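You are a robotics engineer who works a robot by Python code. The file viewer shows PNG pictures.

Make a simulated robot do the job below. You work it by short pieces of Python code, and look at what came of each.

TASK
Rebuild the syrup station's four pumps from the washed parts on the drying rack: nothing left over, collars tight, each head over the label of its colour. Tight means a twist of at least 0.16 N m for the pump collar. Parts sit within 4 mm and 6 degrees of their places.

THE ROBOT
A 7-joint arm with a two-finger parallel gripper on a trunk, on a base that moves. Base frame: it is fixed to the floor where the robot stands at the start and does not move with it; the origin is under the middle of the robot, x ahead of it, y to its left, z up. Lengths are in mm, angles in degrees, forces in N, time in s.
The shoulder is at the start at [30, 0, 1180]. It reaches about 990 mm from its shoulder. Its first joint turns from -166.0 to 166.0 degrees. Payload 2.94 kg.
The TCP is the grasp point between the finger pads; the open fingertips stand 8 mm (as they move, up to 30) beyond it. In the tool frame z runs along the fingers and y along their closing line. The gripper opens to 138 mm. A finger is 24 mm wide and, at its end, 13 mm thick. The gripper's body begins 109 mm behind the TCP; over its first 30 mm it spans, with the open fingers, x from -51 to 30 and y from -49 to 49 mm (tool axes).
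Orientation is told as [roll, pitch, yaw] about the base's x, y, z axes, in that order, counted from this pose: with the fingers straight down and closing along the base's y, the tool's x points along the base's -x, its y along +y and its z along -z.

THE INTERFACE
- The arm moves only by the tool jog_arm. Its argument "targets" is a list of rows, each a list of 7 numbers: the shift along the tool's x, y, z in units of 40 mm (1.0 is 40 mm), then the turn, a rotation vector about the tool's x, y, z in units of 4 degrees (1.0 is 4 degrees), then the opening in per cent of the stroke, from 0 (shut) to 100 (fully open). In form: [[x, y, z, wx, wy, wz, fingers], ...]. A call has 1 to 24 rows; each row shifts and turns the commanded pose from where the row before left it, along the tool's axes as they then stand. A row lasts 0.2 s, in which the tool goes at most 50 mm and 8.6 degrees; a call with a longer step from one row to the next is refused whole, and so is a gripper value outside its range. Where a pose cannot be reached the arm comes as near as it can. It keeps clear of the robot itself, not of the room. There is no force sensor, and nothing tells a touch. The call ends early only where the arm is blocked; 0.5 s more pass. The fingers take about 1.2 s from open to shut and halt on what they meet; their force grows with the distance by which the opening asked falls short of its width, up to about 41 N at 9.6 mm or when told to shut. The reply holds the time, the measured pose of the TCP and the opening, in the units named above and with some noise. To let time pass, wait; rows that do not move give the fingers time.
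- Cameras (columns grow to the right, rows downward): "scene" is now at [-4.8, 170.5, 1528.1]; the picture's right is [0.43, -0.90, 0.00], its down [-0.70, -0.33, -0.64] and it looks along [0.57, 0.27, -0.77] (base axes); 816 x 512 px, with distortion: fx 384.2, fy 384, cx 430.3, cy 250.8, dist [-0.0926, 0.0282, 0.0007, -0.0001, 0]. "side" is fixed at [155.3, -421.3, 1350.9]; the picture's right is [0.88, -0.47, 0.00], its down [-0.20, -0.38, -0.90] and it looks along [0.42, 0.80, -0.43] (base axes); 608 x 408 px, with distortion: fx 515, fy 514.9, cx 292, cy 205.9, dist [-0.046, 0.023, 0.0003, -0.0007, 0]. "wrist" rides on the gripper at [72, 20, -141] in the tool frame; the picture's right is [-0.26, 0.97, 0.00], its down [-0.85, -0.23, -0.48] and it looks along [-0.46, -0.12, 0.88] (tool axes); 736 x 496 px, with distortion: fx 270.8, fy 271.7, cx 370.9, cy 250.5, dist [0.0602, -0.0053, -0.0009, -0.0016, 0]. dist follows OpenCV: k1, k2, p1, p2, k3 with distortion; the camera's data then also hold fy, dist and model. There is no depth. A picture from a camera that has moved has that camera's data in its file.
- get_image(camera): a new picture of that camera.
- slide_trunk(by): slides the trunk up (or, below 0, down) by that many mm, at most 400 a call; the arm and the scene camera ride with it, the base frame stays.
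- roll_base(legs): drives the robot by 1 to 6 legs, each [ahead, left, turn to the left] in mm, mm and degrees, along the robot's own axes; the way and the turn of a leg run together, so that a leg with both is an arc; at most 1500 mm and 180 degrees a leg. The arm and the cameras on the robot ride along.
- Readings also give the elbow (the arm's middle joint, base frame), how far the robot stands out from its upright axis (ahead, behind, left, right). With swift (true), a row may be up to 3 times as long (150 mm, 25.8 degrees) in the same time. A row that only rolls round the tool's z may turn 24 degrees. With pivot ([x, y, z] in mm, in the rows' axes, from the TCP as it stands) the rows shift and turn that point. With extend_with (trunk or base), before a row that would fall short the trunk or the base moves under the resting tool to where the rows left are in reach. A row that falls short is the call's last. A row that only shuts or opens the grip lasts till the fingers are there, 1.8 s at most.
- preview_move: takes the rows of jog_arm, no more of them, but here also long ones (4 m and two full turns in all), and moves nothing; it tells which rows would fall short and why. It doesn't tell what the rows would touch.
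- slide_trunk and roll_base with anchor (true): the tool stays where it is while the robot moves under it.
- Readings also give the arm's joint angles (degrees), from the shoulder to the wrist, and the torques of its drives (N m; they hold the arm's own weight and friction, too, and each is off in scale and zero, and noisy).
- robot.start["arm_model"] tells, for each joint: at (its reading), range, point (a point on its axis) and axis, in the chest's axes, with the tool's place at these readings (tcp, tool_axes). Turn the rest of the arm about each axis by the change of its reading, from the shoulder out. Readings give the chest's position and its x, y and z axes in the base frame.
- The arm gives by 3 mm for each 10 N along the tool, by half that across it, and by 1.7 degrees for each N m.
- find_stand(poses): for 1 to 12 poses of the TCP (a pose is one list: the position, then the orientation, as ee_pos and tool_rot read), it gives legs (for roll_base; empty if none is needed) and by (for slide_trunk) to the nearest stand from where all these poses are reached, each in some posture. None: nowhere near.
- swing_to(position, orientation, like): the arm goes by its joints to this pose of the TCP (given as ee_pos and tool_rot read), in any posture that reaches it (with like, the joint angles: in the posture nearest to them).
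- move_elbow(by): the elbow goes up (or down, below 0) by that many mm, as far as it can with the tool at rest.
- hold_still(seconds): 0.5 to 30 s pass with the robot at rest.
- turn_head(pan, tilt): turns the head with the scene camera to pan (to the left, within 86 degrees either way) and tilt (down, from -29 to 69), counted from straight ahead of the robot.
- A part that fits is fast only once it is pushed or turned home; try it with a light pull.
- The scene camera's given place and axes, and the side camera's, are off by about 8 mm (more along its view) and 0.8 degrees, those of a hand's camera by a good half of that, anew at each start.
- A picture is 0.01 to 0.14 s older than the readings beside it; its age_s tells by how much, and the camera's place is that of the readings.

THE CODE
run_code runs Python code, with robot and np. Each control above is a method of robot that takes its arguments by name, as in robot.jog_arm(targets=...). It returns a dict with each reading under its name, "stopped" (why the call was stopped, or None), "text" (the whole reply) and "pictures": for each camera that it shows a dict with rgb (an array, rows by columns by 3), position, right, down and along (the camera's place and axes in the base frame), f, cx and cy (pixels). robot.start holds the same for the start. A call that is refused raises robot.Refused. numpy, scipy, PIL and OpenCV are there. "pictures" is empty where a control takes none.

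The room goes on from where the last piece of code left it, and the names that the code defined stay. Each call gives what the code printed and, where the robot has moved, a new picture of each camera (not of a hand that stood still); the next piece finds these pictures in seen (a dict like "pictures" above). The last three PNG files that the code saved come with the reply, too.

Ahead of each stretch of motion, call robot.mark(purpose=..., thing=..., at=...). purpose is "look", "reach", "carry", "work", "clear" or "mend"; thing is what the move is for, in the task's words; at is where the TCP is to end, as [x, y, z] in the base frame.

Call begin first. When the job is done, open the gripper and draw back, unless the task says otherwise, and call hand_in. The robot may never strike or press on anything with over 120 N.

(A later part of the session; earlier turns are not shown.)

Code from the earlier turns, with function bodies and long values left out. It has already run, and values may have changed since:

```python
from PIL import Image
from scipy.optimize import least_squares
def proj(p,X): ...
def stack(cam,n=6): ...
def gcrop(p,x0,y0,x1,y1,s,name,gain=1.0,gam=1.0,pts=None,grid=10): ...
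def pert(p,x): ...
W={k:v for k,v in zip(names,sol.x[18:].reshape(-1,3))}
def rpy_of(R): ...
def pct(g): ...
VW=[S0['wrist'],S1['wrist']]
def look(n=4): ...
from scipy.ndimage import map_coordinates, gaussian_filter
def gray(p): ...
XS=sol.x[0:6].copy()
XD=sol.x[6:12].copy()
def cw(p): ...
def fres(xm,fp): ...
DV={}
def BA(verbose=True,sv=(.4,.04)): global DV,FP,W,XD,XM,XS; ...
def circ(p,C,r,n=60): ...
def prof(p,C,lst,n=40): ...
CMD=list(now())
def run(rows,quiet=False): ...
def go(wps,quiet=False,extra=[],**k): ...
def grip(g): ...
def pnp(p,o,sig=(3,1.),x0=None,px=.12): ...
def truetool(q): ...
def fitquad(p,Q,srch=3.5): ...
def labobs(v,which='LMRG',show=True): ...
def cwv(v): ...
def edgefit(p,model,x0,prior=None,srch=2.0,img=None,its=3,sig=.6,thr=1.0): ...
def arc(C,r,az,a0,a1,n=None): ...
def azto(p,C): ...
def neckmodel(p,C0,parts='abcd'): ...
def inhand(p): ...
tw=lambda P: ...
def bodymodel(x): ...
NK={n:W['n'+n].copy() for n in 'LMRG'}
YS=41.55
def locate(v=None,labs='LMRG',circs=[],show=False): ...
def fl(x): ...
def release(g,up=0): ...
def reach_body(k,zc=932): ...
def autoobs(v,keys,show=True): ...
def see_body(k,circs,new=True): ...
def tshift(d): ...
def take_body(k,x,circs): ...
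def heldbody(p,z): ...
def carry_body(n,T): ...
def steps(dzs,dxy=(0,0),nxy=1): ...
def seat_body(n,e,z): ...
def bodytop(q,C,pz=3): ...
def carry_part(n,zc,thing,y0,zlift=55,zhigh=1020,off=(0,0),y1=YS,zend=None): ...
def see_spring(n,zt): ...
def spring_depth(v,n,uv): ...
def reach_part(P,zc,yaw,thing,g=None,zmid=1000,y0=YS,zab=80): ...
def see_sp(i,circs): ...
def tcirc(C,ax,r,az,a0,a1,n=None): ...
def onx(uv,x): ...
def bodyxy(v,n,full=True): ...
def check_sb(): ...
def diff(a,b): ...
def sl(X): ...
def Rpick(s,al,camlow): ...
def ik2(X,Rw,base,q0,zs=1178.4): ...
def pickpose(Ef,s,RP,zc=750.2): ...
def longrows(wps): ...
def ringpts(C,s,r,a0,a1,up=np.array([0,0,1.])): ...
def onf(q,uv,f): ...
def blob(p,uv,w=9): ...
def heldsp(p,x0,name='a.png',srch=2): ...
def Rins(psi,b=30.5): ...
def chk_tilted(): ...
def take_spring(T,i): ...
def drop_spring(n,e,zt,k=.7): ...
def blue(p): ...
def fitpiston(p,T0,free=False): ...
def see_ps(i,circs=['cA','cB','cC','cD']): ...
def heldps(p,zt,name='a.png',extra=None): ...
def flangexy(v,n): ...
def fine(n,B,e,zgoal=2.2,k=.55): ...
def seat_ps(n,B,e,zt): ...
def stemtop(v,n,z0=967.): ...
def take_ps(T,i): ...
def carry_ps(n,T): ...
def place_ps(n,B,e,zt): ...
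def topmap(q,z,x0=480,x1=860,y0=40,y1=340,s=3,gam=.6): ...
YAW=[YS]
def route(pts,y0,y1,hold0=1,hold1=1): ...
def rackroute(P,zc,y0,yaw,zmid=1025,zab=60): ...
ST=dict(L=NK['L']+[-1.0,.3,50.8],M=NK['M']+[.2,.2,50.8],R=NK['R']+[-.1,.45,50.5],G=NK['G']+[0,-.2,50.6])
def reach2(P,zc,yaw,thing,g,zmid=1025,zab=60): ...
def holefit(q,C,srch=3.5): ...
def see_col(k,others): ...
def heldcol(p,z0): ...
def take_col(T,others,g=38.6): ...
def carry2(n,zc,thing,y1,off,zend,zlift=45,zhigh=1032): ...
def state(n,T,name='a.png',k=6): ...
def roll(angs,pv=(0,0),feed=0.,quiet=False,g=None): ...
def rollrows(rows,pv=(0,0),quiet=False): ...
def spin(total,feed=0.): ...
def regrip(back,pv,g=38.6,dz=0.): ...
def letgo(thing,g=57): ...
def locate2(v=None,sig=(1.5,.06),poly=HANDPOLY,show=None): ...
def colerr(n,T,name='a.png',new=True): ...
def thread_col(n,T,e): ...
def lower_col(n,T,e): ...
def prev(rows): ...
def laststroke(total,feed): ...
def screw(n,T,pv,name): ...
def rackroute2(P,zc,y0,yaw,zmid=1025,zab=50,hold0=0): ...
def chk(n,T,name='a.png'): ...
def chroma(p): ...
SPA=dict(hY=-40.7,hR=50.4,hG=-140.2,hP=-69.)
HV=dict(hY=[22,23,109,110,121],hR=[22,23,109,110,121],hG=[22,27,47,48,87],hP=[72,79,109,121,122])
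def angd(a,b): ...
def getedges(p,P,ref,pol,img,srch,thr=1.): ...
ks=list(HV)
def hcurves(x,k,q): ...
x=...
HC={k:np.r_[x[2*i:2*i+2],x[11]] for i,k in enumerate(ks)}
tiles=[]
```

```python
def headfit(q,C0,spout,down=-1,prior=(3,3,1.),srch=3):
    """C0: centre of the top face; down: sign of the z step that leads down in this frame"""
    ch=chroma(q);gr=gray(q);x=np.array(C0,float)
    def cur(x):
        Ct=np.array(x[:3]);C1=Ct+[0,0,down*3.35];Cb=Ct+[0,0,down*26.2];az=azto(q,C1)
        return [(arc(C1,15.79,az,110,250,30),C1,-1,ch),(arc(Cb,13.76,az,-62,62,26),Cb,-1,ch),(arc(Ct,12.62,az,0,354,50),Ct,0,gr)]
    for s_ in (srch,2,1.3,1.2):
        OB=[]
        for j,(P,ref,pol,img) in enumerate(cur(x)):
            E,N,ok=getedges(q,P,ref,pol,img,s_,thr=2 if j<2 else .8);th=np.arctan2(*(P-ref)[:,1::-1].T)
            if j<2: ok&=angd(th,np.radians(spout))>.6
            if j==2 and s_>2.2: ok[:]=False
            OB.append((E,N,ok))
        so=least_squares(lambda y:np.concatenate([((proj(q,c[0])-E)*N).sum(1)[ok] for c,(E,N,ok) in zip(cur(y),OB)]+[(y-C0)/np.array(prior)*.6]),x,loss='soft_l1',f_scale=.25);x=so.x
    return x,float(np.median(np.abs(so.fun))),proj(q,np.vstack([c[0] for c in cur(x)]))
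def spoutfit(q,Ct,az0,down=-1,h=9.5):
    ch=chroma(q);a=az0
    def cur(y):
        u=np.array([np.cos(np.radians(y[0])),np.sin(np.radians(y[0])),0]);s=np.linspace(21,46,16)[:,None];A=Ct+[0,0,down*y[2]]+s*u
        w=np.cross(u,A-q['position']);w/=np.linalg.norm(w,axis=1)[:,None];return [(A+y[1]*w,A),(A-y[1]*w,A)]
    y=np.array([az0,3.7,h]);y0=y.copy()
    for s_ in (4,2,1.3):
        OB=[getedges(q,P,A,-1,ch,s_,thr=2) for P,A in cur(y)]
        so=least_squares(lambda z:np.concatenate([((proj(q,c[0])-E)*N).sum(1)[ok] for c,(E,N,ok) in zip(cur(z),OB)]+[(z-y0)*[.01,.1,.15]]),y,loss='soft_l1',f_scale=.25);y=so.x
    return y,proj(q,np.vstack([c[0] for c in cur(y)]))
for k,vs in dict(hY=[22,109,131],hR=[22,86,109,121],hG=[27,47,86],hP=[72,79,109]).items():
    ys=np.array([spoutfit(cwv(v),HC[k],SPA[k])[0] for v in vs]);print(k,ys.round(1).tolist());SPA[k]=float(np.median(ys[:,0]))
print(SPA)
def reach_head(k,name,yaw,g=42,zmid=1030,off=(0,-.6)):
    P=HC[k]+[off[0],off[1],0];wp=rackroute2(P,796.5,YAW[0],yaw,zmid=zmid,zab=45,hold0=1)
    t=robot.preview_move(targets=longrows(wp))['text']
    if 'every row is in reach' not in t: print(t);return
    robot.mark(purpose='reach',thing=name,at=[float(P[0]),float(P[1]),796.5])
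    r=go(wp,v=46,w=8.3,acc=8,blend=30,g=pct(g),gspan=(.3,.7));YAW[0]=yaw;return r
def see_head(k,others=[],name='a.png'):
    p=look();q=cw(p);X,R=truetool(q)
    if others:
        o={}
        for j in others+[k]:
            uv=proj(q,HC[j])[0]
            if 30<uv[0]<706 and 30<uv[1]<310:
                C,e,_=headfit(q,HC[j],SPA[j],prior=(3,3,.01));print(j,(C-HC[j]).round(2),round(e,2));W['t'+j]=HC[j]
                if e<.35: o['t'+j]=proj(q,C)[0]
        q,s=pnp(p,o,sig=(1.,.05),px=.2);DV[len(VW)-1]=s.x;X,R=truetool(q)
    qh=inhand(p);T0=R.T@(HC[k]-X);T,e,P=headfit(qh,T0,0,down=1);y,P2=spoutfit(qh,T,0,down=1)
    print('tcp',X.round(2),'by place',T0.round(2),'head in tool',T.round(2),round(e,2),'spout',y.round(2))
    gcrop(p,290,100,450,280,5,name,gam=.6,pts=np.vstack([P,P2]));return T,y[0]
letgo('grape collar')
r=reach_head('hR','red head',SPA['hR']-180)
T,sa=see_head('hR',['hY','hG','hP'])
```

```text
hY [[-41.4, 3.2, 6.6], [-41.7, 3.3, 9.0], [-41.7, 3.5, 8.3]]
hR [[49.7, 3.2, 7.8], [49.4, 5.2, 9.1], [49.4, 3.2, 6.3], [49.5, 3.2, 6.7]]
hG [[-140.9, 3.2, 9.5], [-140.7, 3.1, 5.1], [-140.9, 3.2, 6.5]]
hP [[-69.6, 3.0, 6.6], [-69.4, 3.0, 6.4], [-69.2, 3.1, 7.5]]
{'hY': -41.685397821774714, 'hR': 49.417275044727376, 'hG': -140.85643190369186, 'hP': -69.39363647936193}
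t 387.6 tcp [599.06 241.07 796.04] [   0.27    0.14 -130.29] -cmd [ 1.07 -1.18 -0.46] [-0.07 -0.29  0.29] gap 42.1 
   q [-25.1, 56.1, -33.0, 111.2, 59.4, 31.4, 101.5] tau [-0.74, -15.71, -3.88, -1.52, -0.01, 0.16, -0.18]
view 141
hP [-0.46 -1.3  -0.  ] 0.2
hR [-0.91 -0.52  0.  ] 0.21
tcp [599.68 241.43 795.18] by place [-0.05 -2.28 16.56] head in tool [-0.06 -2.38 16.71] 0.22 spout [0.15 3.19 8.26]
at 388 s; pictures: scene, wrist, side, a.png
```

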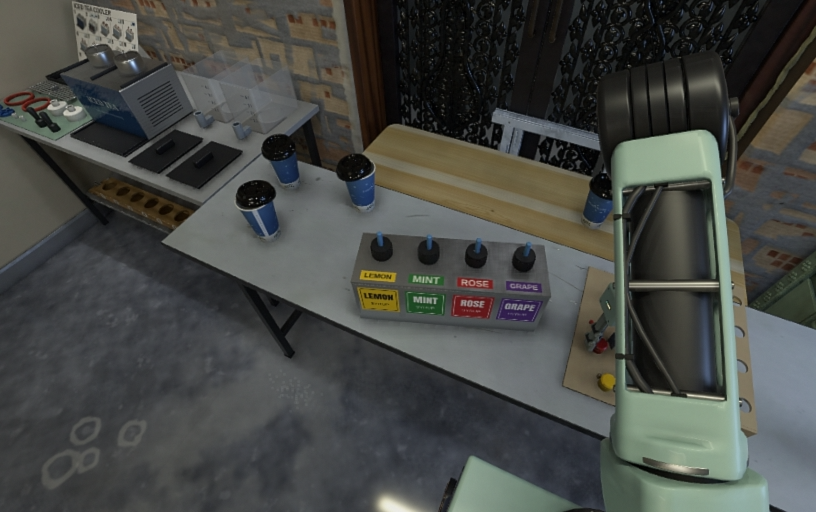

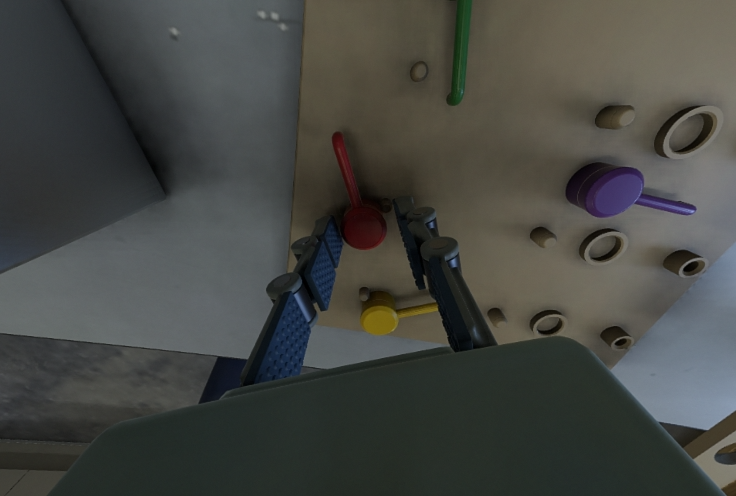

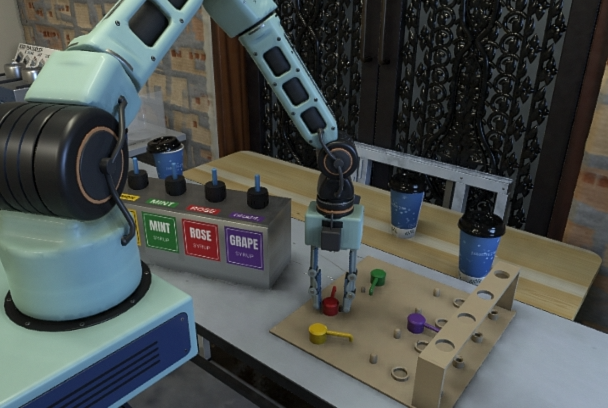

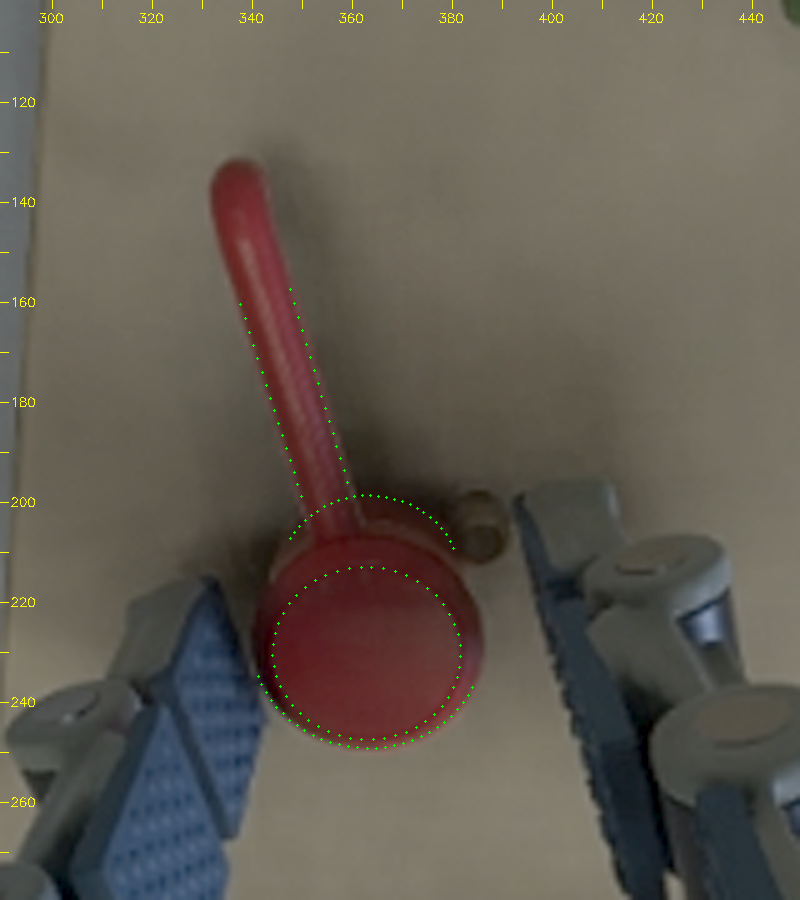

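```python
def heldhead(p,z0,name='a.png',prior=(3,1,1.),extra=None):
    qh=inhand(p);T,e,P=headfit(qh,np.array([0,.15,z0]),0,down=1,prior=prior);y,P2=spoutfit(qh,T,0,down=1,h=7.5)
    print('held head',T.round(2),round(e,2),'spout',y.round(2));P=np.vstack([P,P2]+([] if extra is None else [extra]))
    gcrop(p,300,115,440,275,6,name,gam=.6,pts=P);return T,y[0]
def take_head(T,g=26.5,zt=17.5):
    d=np.array([T[0]*.6,(T[1]-.15)*.7,(T[2]-zt)*.9])
    r=go([(tshift(d),YAW[0])],g=pct(37),extra=grip(pct(g)))
    T,sa=heldhead(look(),T[2]-d[2]);return T,sa,r['finger_gap']
T,sa,g=take_head(T)
```

```text
t 388.2 tcp [597.82 243.01 797.19] [   0.34    0.16 -130.31] -cmd [ 1.2  -0.36 -0.03] [-0.1  -0.36  0.27] gap 31.4 
   q [-25.5, 55.9, -33.1, 111.3, 59.4, 31.5, 101.9] tau [-0.35, -14.99, -3.65, -1.96, 0.0, 0.24, -0.13]
view 142
held head [-0.68  0.02 17.92] 0.19 spout [0.02 3.23 8.92]
at 388 s; pictures: scene, wrist, side, a.png
```

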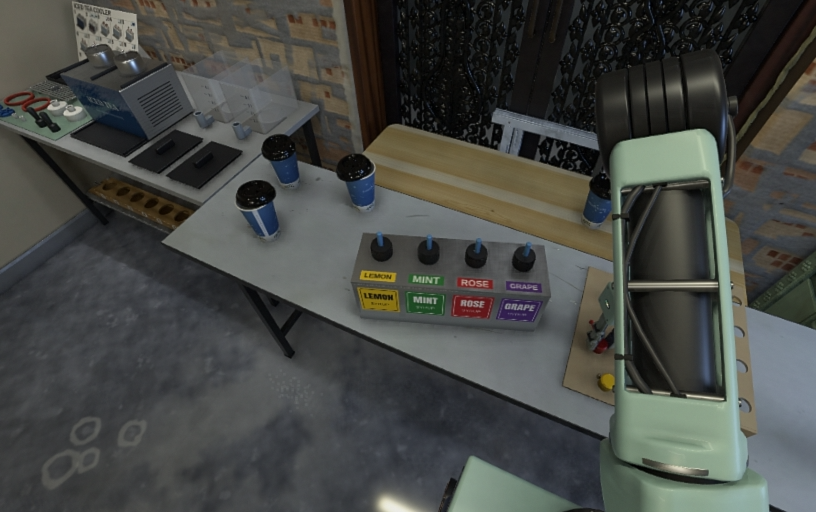

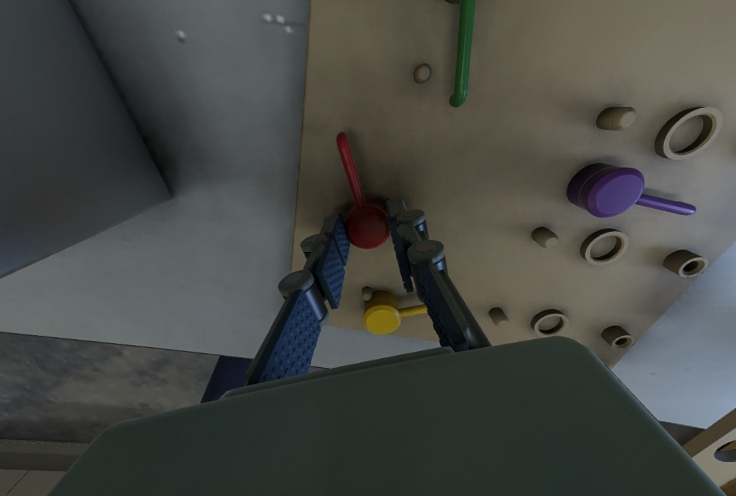

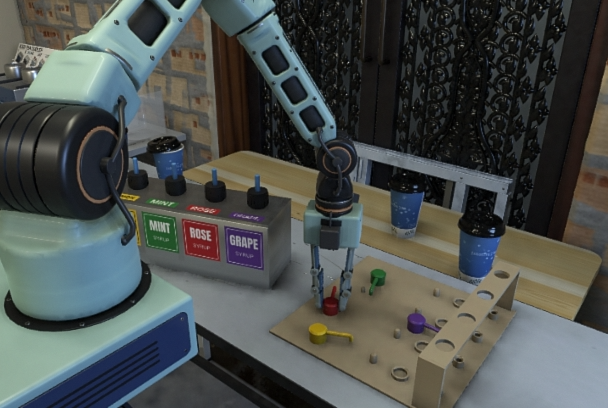

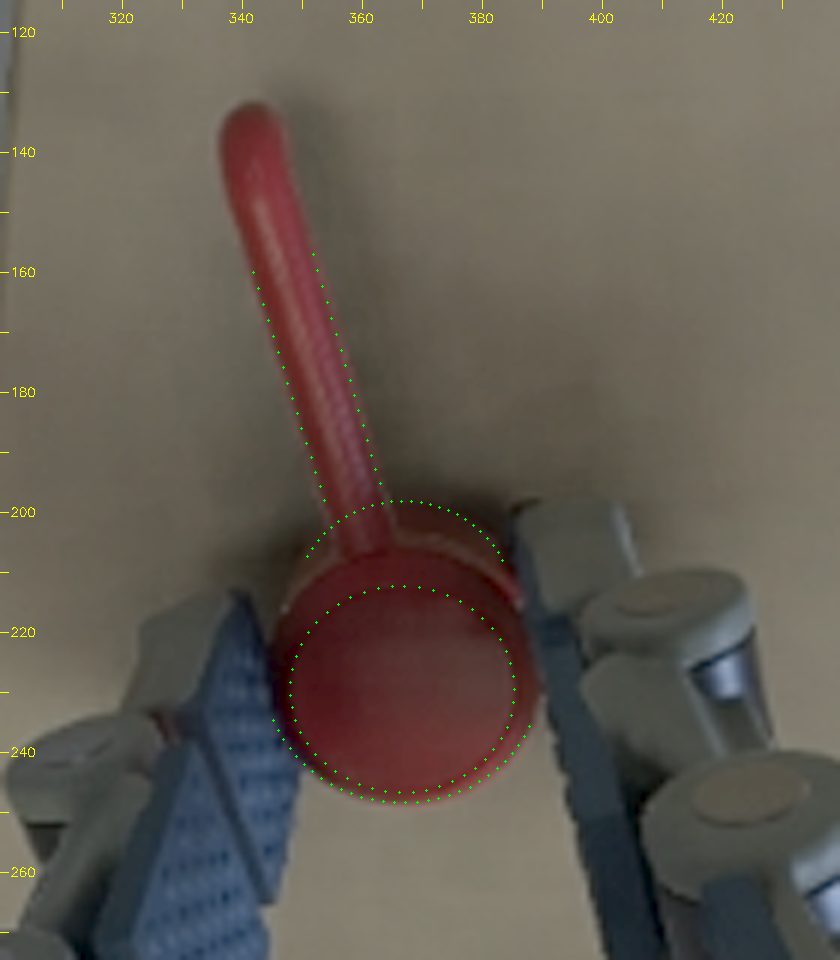

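```python
def stemfit(n,vs,z0=965.4):
    x=np.r_[NK[n][:2],z0];qs=[cwv(v) for v in vs];ims=[q['rgb'][...,2].astype(float)-q['rgb'][...,0] for q in qs]
    def cur(x,q): T=x-[0,0,1.2];return arc(T,4.75,azto(q,T),100,260,26),T
    for s_ in (3,2,1.3):
        OB=[getedges(q,*cur(x,q),-1,im,s_,thr=1.5) for q,im in zip(qs,ims)]
        so=least_squares(lambda y:np.concatenate([((proj(q,cur(y,q)[0])-E)*N).sum(1)[ok] for q,(E,N,ok) in zip(qs,OB)]+[[(y[2]-z0)*.3]]),x,loss='soft_l1',f_scale=.25);x=so.x
    print(n,vs,(x-NK[n]).round(2),x[2].round(2),np.median(np.abs(so.fun)).round(2));return x
for n,vs in dict(L=[123,124,125],M=[123,124,125,130,133,134,135],R=[133,134,135,137,139,140],G=[140]).items(): stemfit(n,vs)
stemfit('L',[120]);stemfit('M',[117]);stemfit('R',[130]);ST['R']=stemfit('R',[130,133,134,135,137,139,140])
r=carry2('R',ST['R'][2]+5.5+26.2+T[2],'red head onto the rose pump',YS+sa,T,990,zhigh=1038)
def headerr(n,T,name='a.png',new=True):
    p=look() if new else VW[-1];X,R,q=locate2()
    Tn,sa=heldhead(p,T[2],name,prior=(3,1,.4),extra=np.vstack([circ(q,ST[n]-[0,0,1.2],4.75,20),circ(q,NK[n]+[0,0,17.8],20.5,50)]))
    e=X+R@(Tn+[0,0,26.2])-ST[n];print('socket - stem top',e.round(2));return e,Tn
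e,Tn=headerr('R',T)
```

```text
L [123, 124, 125] [-1.22  0.13 51.48] 966.18 0.2
M [123, 124, 125, 130, 133, 134, 135] [ 1.25 -0.71 52.16] 966.86 0.2
R [133, 134, 135, 137, 139, 140] [ 0.97 -0.28 52.13] 966.83 0.1
G [140] [-0.81 -0.97 50.19] 964.89 0.29
L [120] [ 1.34 -1.25 49.63] 964.33 0.11
M [117] [ 0.82 -0.56 51.26] 965.96 0.09
R [130] [ 0.5  -0.41 51.19] 965.89 0.1
R [130, 133, 134, 135, 137, 139, 140] [ 0.75 -0.2  51.88] 966.58 0.1
t 394.5 tcp [ 486.17  521.68 1015.94] [ 0.12 -0.38 41.9 ] -cmd [-1.64 -1.06 -0.26] [ 0.35 -0.2   0.33] gap 31.4 
   q [-43.1, 32.5, -13.8, 94.4, 9.0, 53.9, 5.4] tau [-0.83, -16.07, -0.81, -5.76, 0.01, 0.2, -0.14]
view 143
located [ 485.98  520.77 1015.91] [ 0.07 -0.37 41.93] n 199 med 0.1 dv [-0.63 -0.55 -0.25  0.01  0.03  0.05] true-cmd [-1.83 -1.97 -0.3 ]
held head [-0.08  0.3  17.67] 0.21 spout [0.44 3.18 2.98]
socket - stem top [-1.19 -1.63  5.46]
at 394 s; pictures: scene, wrist, side, a.png
```

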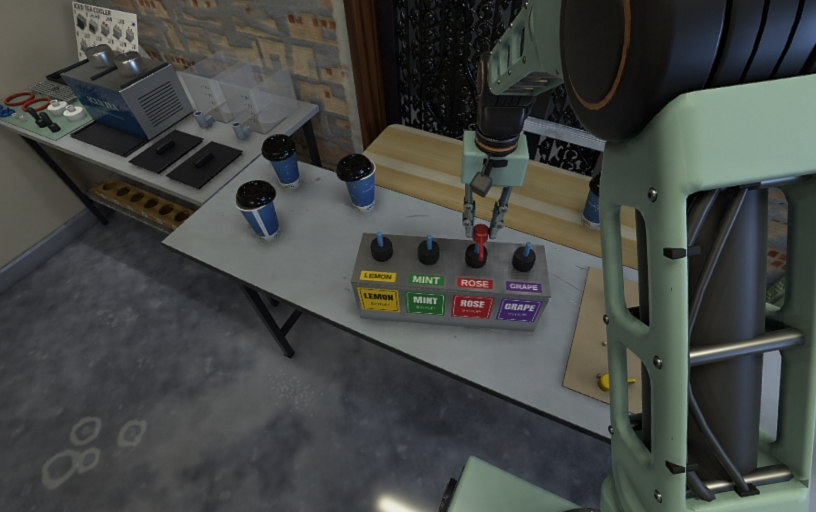

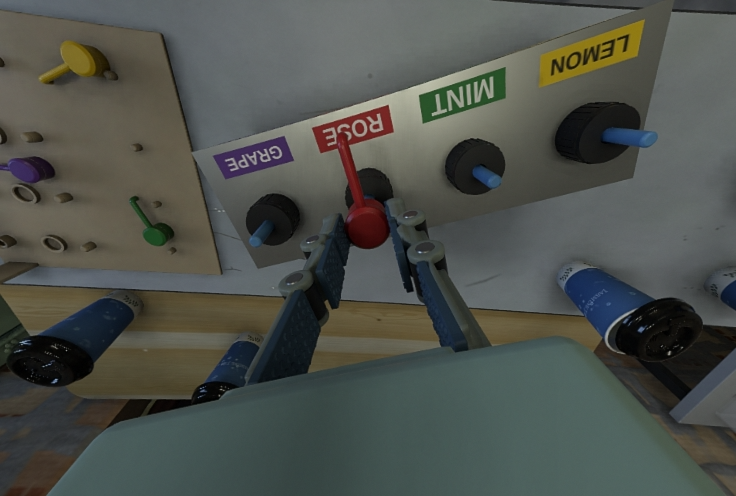

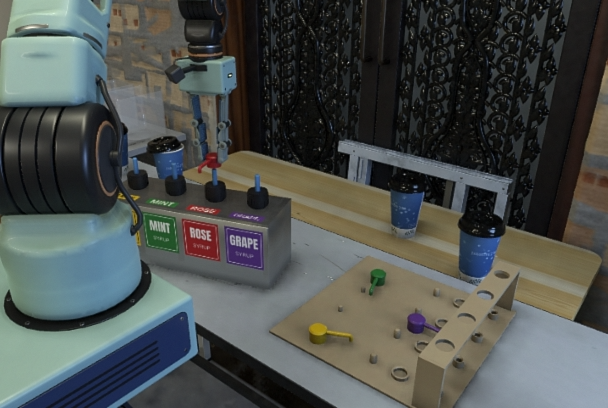

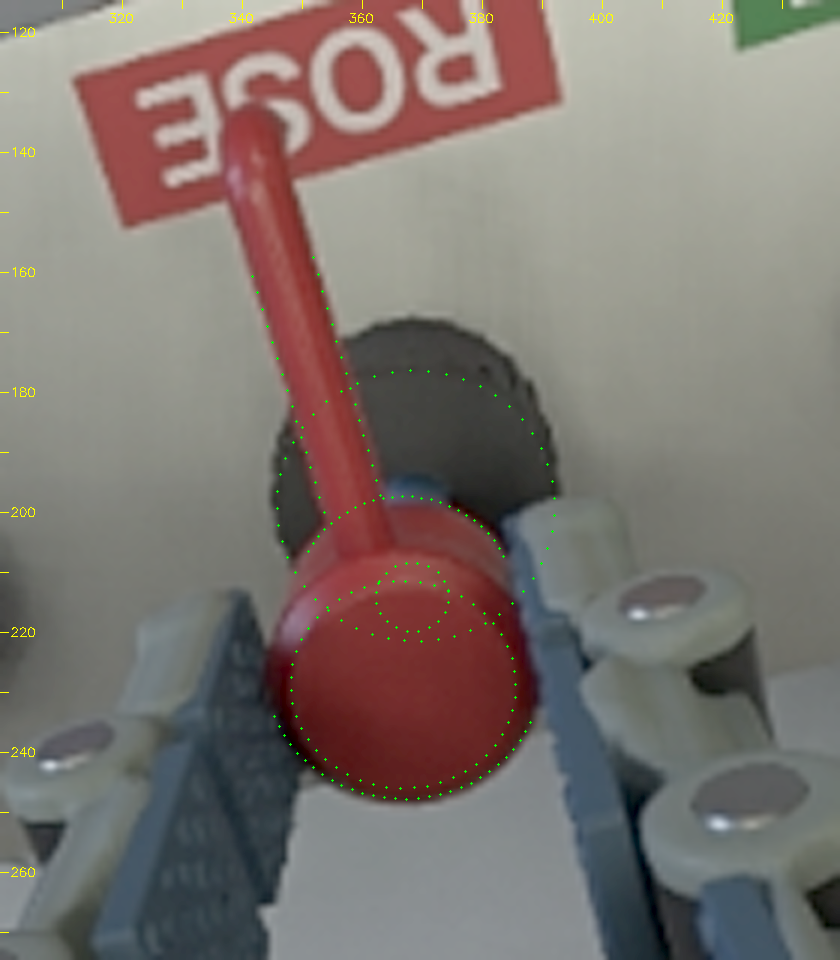

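```python
Image.fromarray(np.hstack([gcrop(VW[v],325,120,400,255,8,None,gam=.55) for v in (142,143)])).save('a.png')
ps=pert(stack('side',3),XD);pc=pert(stack('scene',3),XS);X,R=truetool(cwv(143))
def headpts(q,Ct,az):
    u=np.array([np.cos(np.radians(az)),np.sin(np.radians(az)),0])
    return np.vstack([circ(q,Ct-[0,0,3.35],15.79,24),circ(q,Ct-[0,0,26.2],13.76,24),proj(q,Ct-[0,0,7]+np.linspace(16,50,8)[:,None]*u)])
Ct=X+R@[-.45,.12,17.8]
gcrop(ps,180,135,245,210,12,'b.png',gam=.7,pts=np.vstack([headpts(ps,Ct,221.9),circ(ps,ST['R'],4.75,10)]))
```

```text
at 394 s; pictures: a.png, b.png
```

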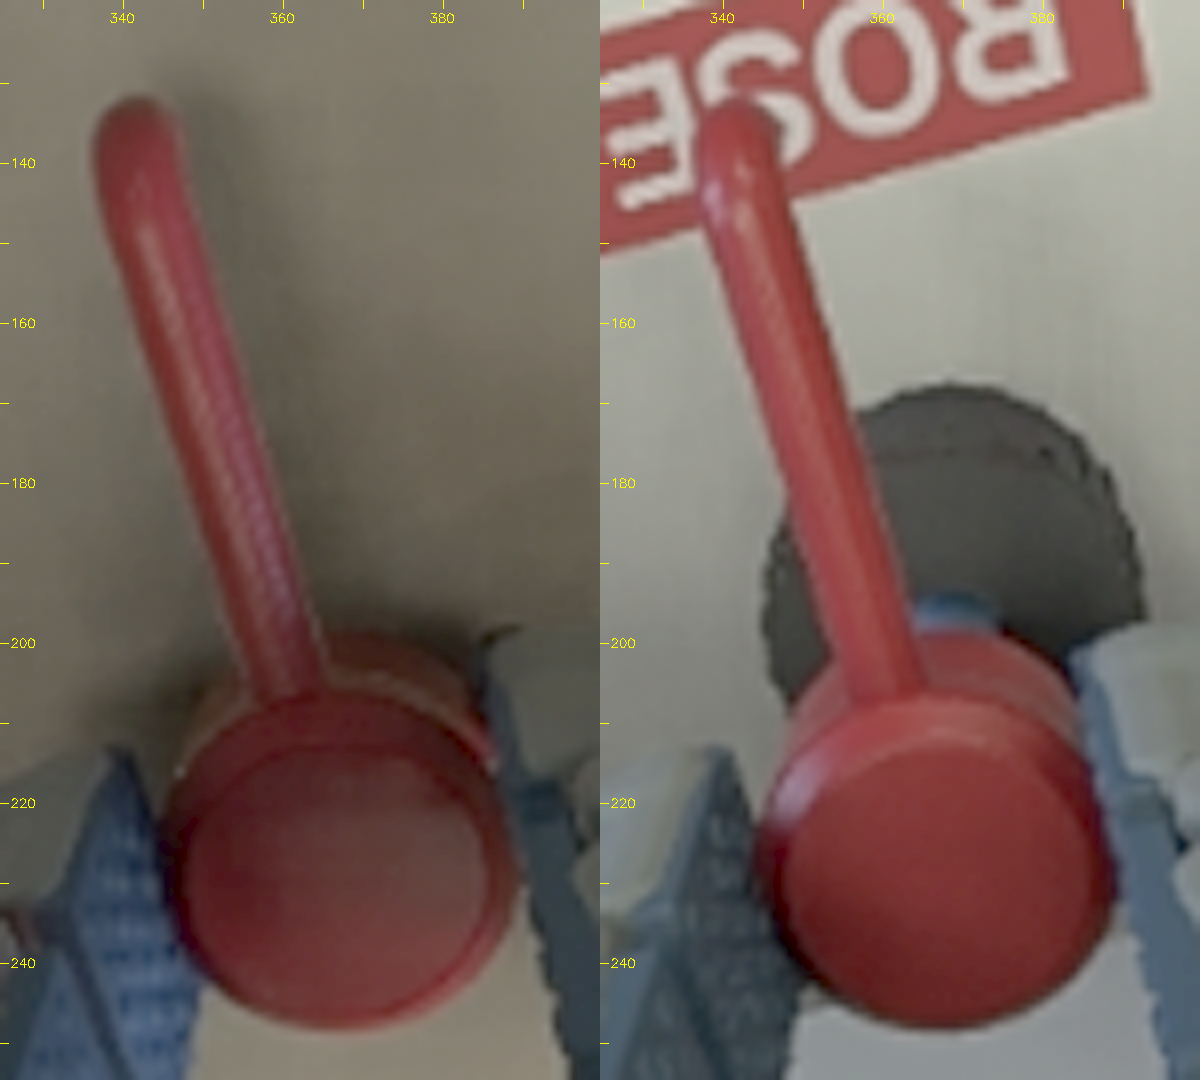

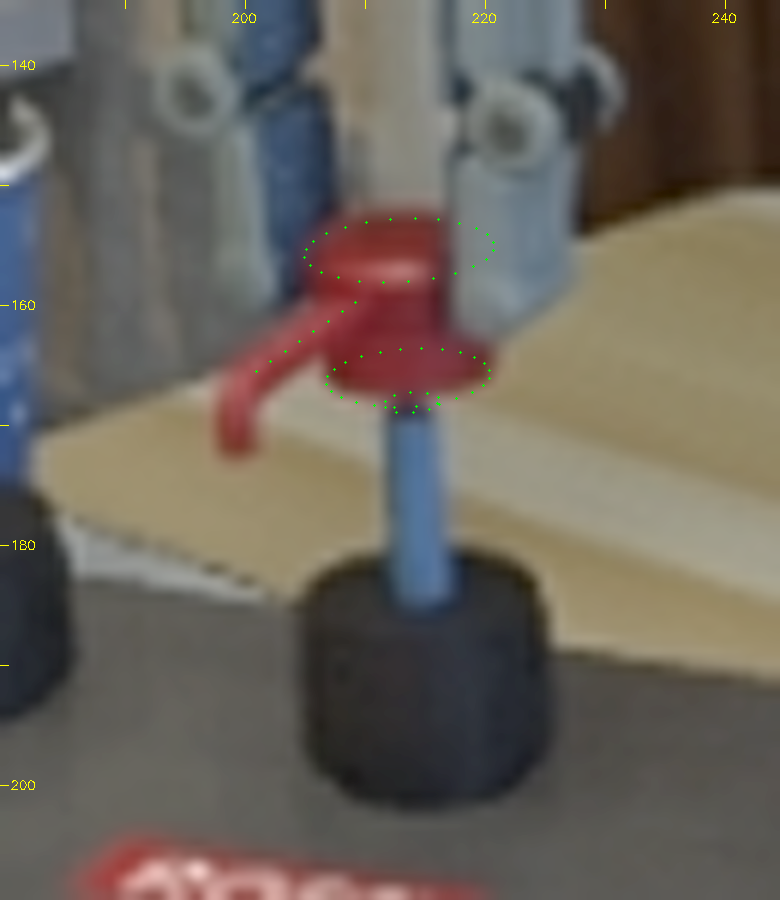

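```python
T=np.array([-.58,.08,17.9]);ST['R'][2]=966.2
def headerr(n,T,name='a.png',new=True):
    p=look() if new else VW[-1];X,R,q=locate2();e=X+R@(T+[0,0,26.2])-ST[n];print('socket - stem top',e.round(2),'yaw',rpy_of(R).round(1))
    qh=inhand(p);gcrop(p,300,115,440,275,5,name,gam=.6,pts=np.vstack([circ(qh,T+[0,0,3.35],15.79,40),proj(qh,arc(T+[0,0,26.2],13.76,.3,-70,70)),circ(q,NK[n]+[0,0,17.8],20.5,50)]));return e
e=headerr('R',T,new=False)
dz=e[2]-2.3;run(steps([dz*.4,dz*.4,dz*.2],-e[:2]*.6,2));e=headerr('R',T)
```

```text
located [ 485.98  520.77 1015.91] [ 0.07 -0.37 41.93] n 199 med 0.1 dv [-0.63 -0.55 -0.25  0.01  0.03  0.05] true-cmd [-1.83 -1.97 -0.3 ]
socket - stem top [-0.67 -1.45  5.61] yaw [ 0.1 -0.4 41.9]
t 395.3 tcp [ 486.64  520.28 1012.08] [-0.01 -0.29 41.89] -cmd [-1.57 -3.33 -0.81] [ 0.19 -0.23  0.32] gap 31.4 
   q [-43.0, 33.0, -13.7, 94.1, 9.1, 53.6, 5.3] tau [-0.7, -15.55, -0.85, -6.03, 0.04, 0.22, -0.13]
view 144
located [ 487.16  522.2  1012.82] [-0.01 -0.31 41.92] n 199 med 0.09 dv [ 1.42  1.49 -0.01  0.01 -0.02  0.02] true-cmd [-1.04 -1.41 -0.07]
socket - stem top [ 0.52 -0.1   2.53] yaw [-0.  -0.3 41.9]
at 395 s; pictures: scene, wrist, side, a.png
```

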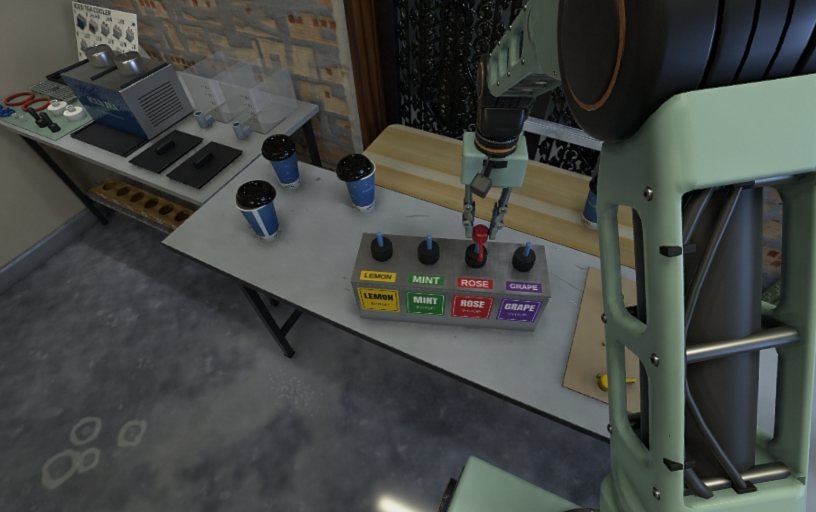

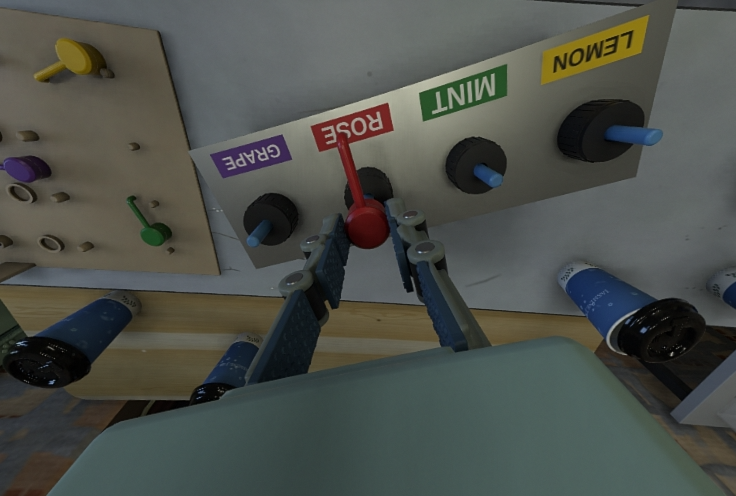

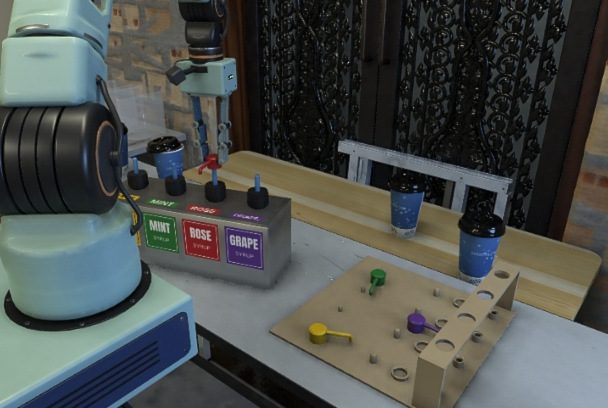

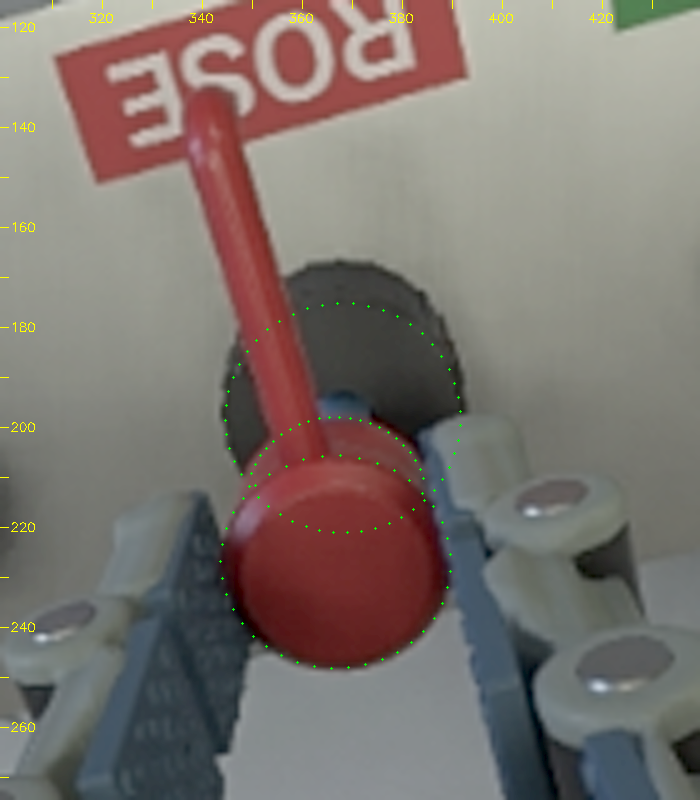

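```python
robot.mark(purpose='work',thing='press the red head home',at=[487.2,522.9,985])
def presschk(n,T,name='a.png'):
    p=look();X,R,q=locate2();b=X+R@(T+[0,0,26.2]);print('head bottom z',b[2].round(2),'xy',(b-NK[n])[:2].round(2),'give',(X-CMD[0])[2].round(2))
    qh=inhand(p);a=gcrop(p,325,120,410,260,5,None,gam=.6,pts=np.vstack([circ(qh,T+[0,0,3.35],15.79,40),proj(qh,arc(T+[0,0,26.2],13.76,.3,-70,70))]))
    ps=pert(stack('side',1),XD);c=proj(ps,NK[n]+[0,0,40])[0].round().astype(int);s=gcrop(ps,c[0]-28,c[1]-40,c[0]+28,c[1]+30,10,None,gam=.7)
    im=np.hstack([a,s]);Image.fromarray(im).save(name);return b[2],(X-CMD[0])[2]
run(steps([.8,1.2,2,3,3,2.5],-e[:2]*.3));presschk('R',T)
run(steps([2,3,2]));presschk('R',T,'b.png')
```

```text
t 396.8 tcp [ 486.84  522.64 1003.26] [ 0.03 -0.52 41.98] -cmd [-1.22 -1.    2.87] [ 0.37 -0.37  0.41] gap 31.4 
   q [-42.9, 33.8, -13.4, 94.7, 9.3, 52.2, 5.3] tau [-0.44, -13.44, -0.5, -4.66, 0.03, 0.24, -0.11]
view 145
located [ 485.73  522.55 1002.94] [ 0.03 -0.52 41.92] n 198 med 0.1 dv [ 0.5  -1.03 -0.21 -0.01  0.03 -0.05] true-cmd [-2.32 -1.09  2.55]
head bottom z 958.84 xy [-0.06  0.18] give 2.55
t 397.6 tcp [487.09 524.56 997.09] [-0.02 -0.54 41.88] -cmd [-0.96  0.91  3.7 ] [ 0.34 -0.41  0.31] gap 31.4 
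   q [-42.7, 34.5, -13.2, 94.6, 9.4, 51.6, 5.2] tau [-0.87, -11.94, -0.62, -3.8, 0.05, -0.09, -0.1]
view 146
located [486.54 523.41 997.57] [ 0.01 -0.53 41.93] n 199 med 0.1 dv [-0.91 -0.6  -0.91 -0.02 -0.05  0.03] true-cmd [-1.51 -0.23  4.18]
head bottom z 953.48 xy [0.76 1.04] give 4.18
at 398 s; pictures: scene, wrist, side, a.png, b.png
```

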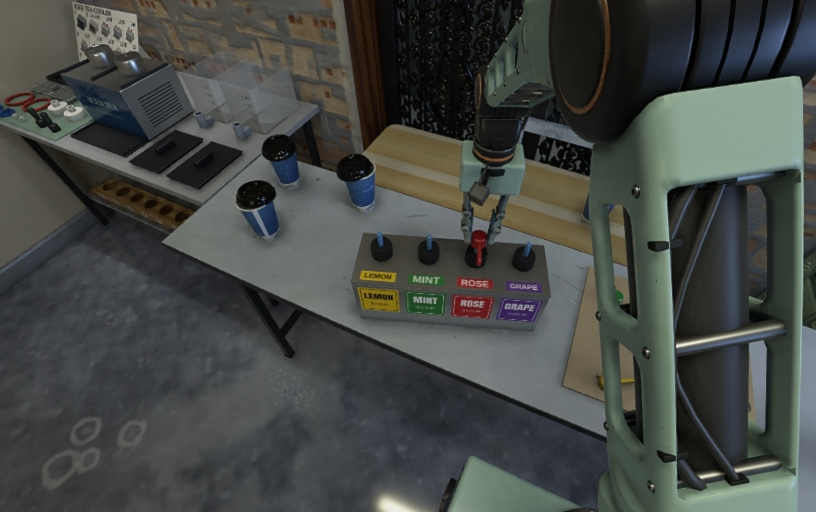

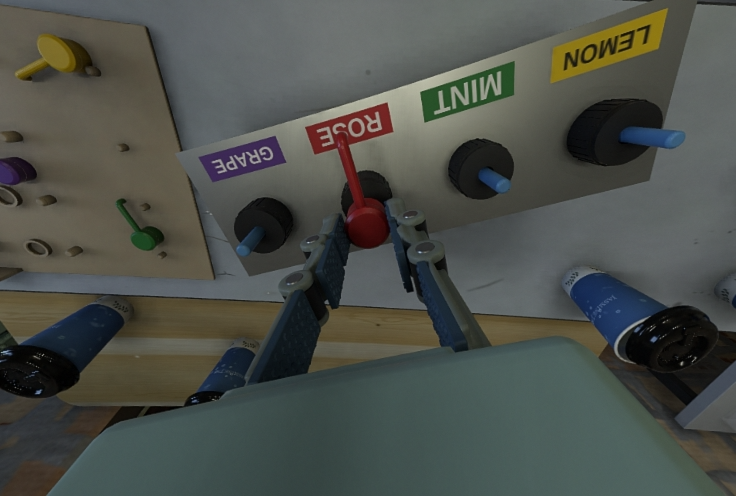

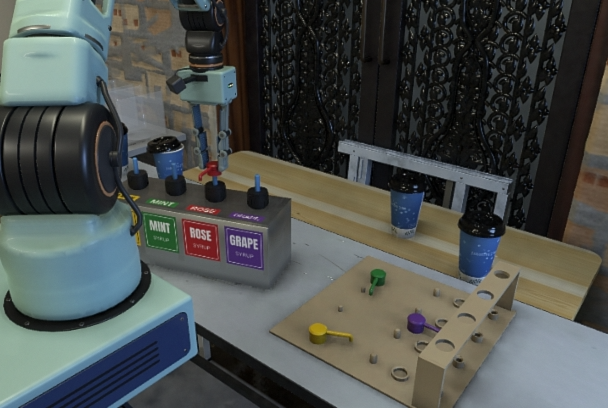

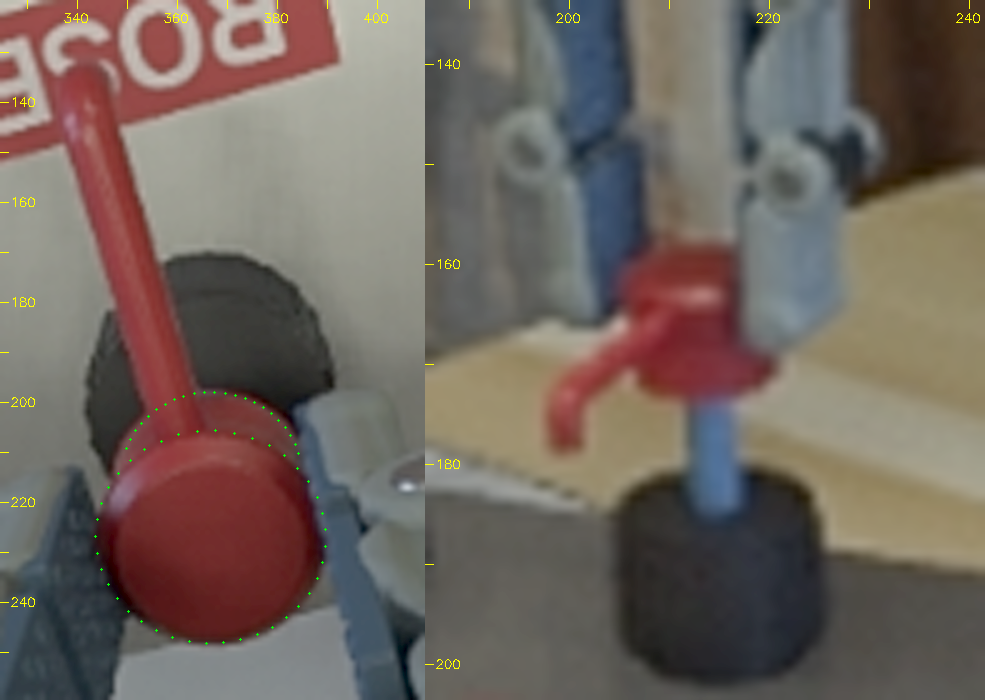

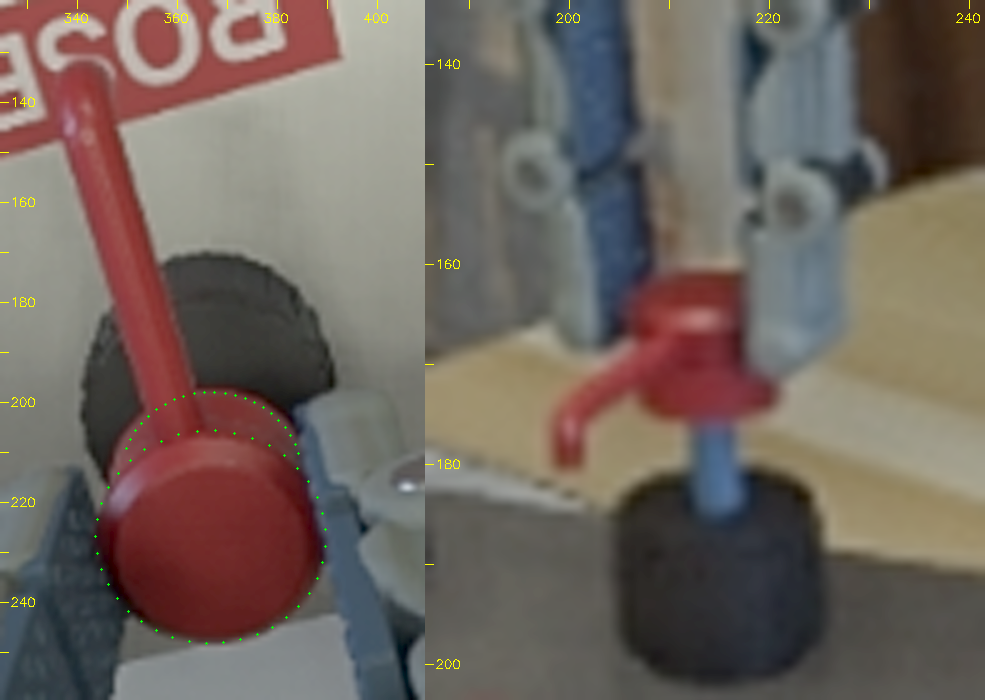

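```python
run(grip(pct(23))+[[*w[:6],pct(23)] for w in steps([2,3,2])]);presschk('R',T)
```

```text
t 399.0 tcp [486.65 523.55 996.19] [ 0.18 -0.82 41.93] -cmd [-1.4  -0.09  9.8 ] [ 0.68 -0.49  0.36] gap 31.4 
   q [-42.6, 34.6, -13.1, 94.7, 9.6, 51.0, 5.0] tau [-0.13, -6.1, 0.07, -1.27, 0.02, -0.56, -0.19]
view 147
located [486.53 523.89 995.72] [ 0.19 -0.82 42.  ] n 199 med 0.09 dv [ 0.26 -0.19  0.43 -0.   -0.04  0.06] true-cmd [-1.53  0.25  9.33]
head bottom z 951.63 xy [0.82 1.77] give 9.33
at 399 s; pictures: scene, wrist, side, a.png
```

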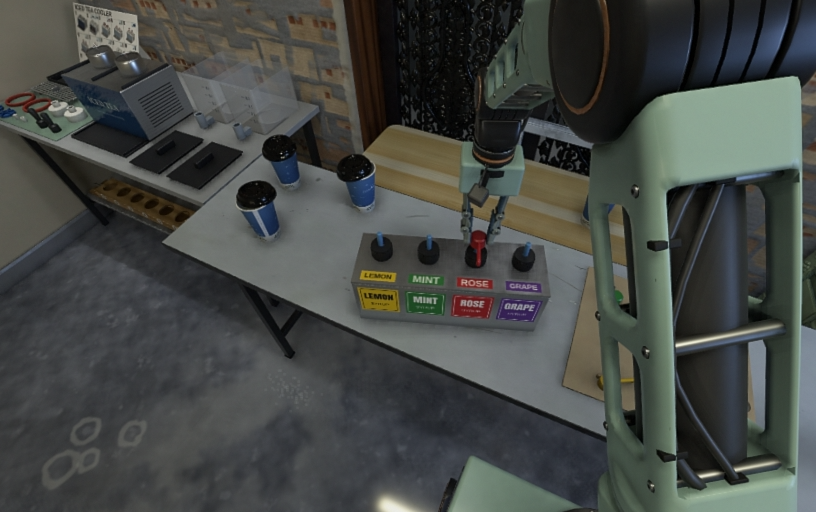

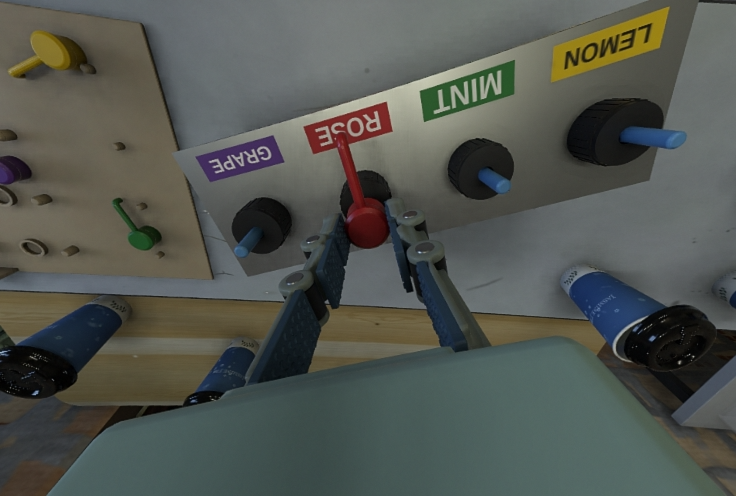

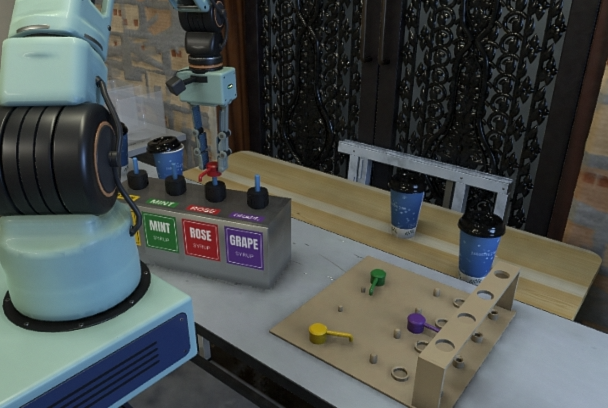

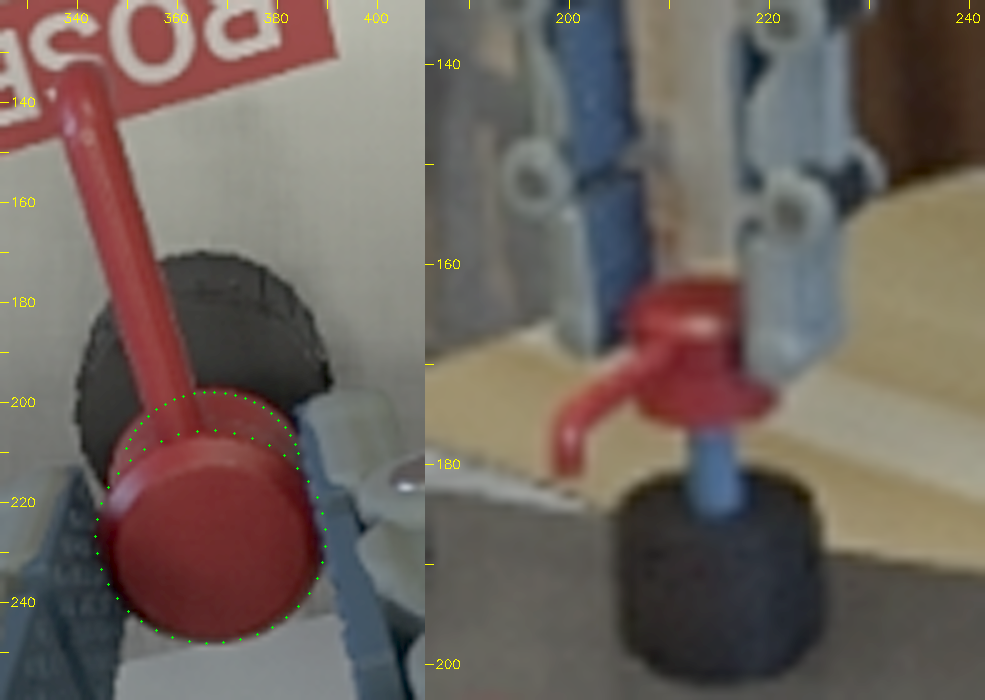

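```python
robot.mark(purpose='work',thing='try the red head with a light pull',at=[487.2,522.9,1000])
run(steps([-3,-4,-4,-2.3]));presschk('R',T)
```

```text
t 400.0 tcp [487.82 522.47 999.14] [ 0.11 -0.6  42.02] -cmd [-0.23 -1.17 -0.56] [ 0.49 -0.38  0.45] gap 31.4 
   q [-42.6, 33.9, -13.1, 95.0, 9.3, 51.6, 5.1] tau [-0.17, -16.21, -1.1, -6.13, -0.02, 0.31, -0.15]
view 148
located [486.86 522.49 999.09] [ 0.13 -0.6  41.99] n 200 med 0.1 dv [ 0.45 -0.73 -0.36 -0.01  0.   -0.04] true-cmd [-1.19 -1.15 -0.61]
head bottom z 954.99 xy [1.06 0.22] give -0.61
at 400 s; pictures: scene, wrist, side, a.png
```

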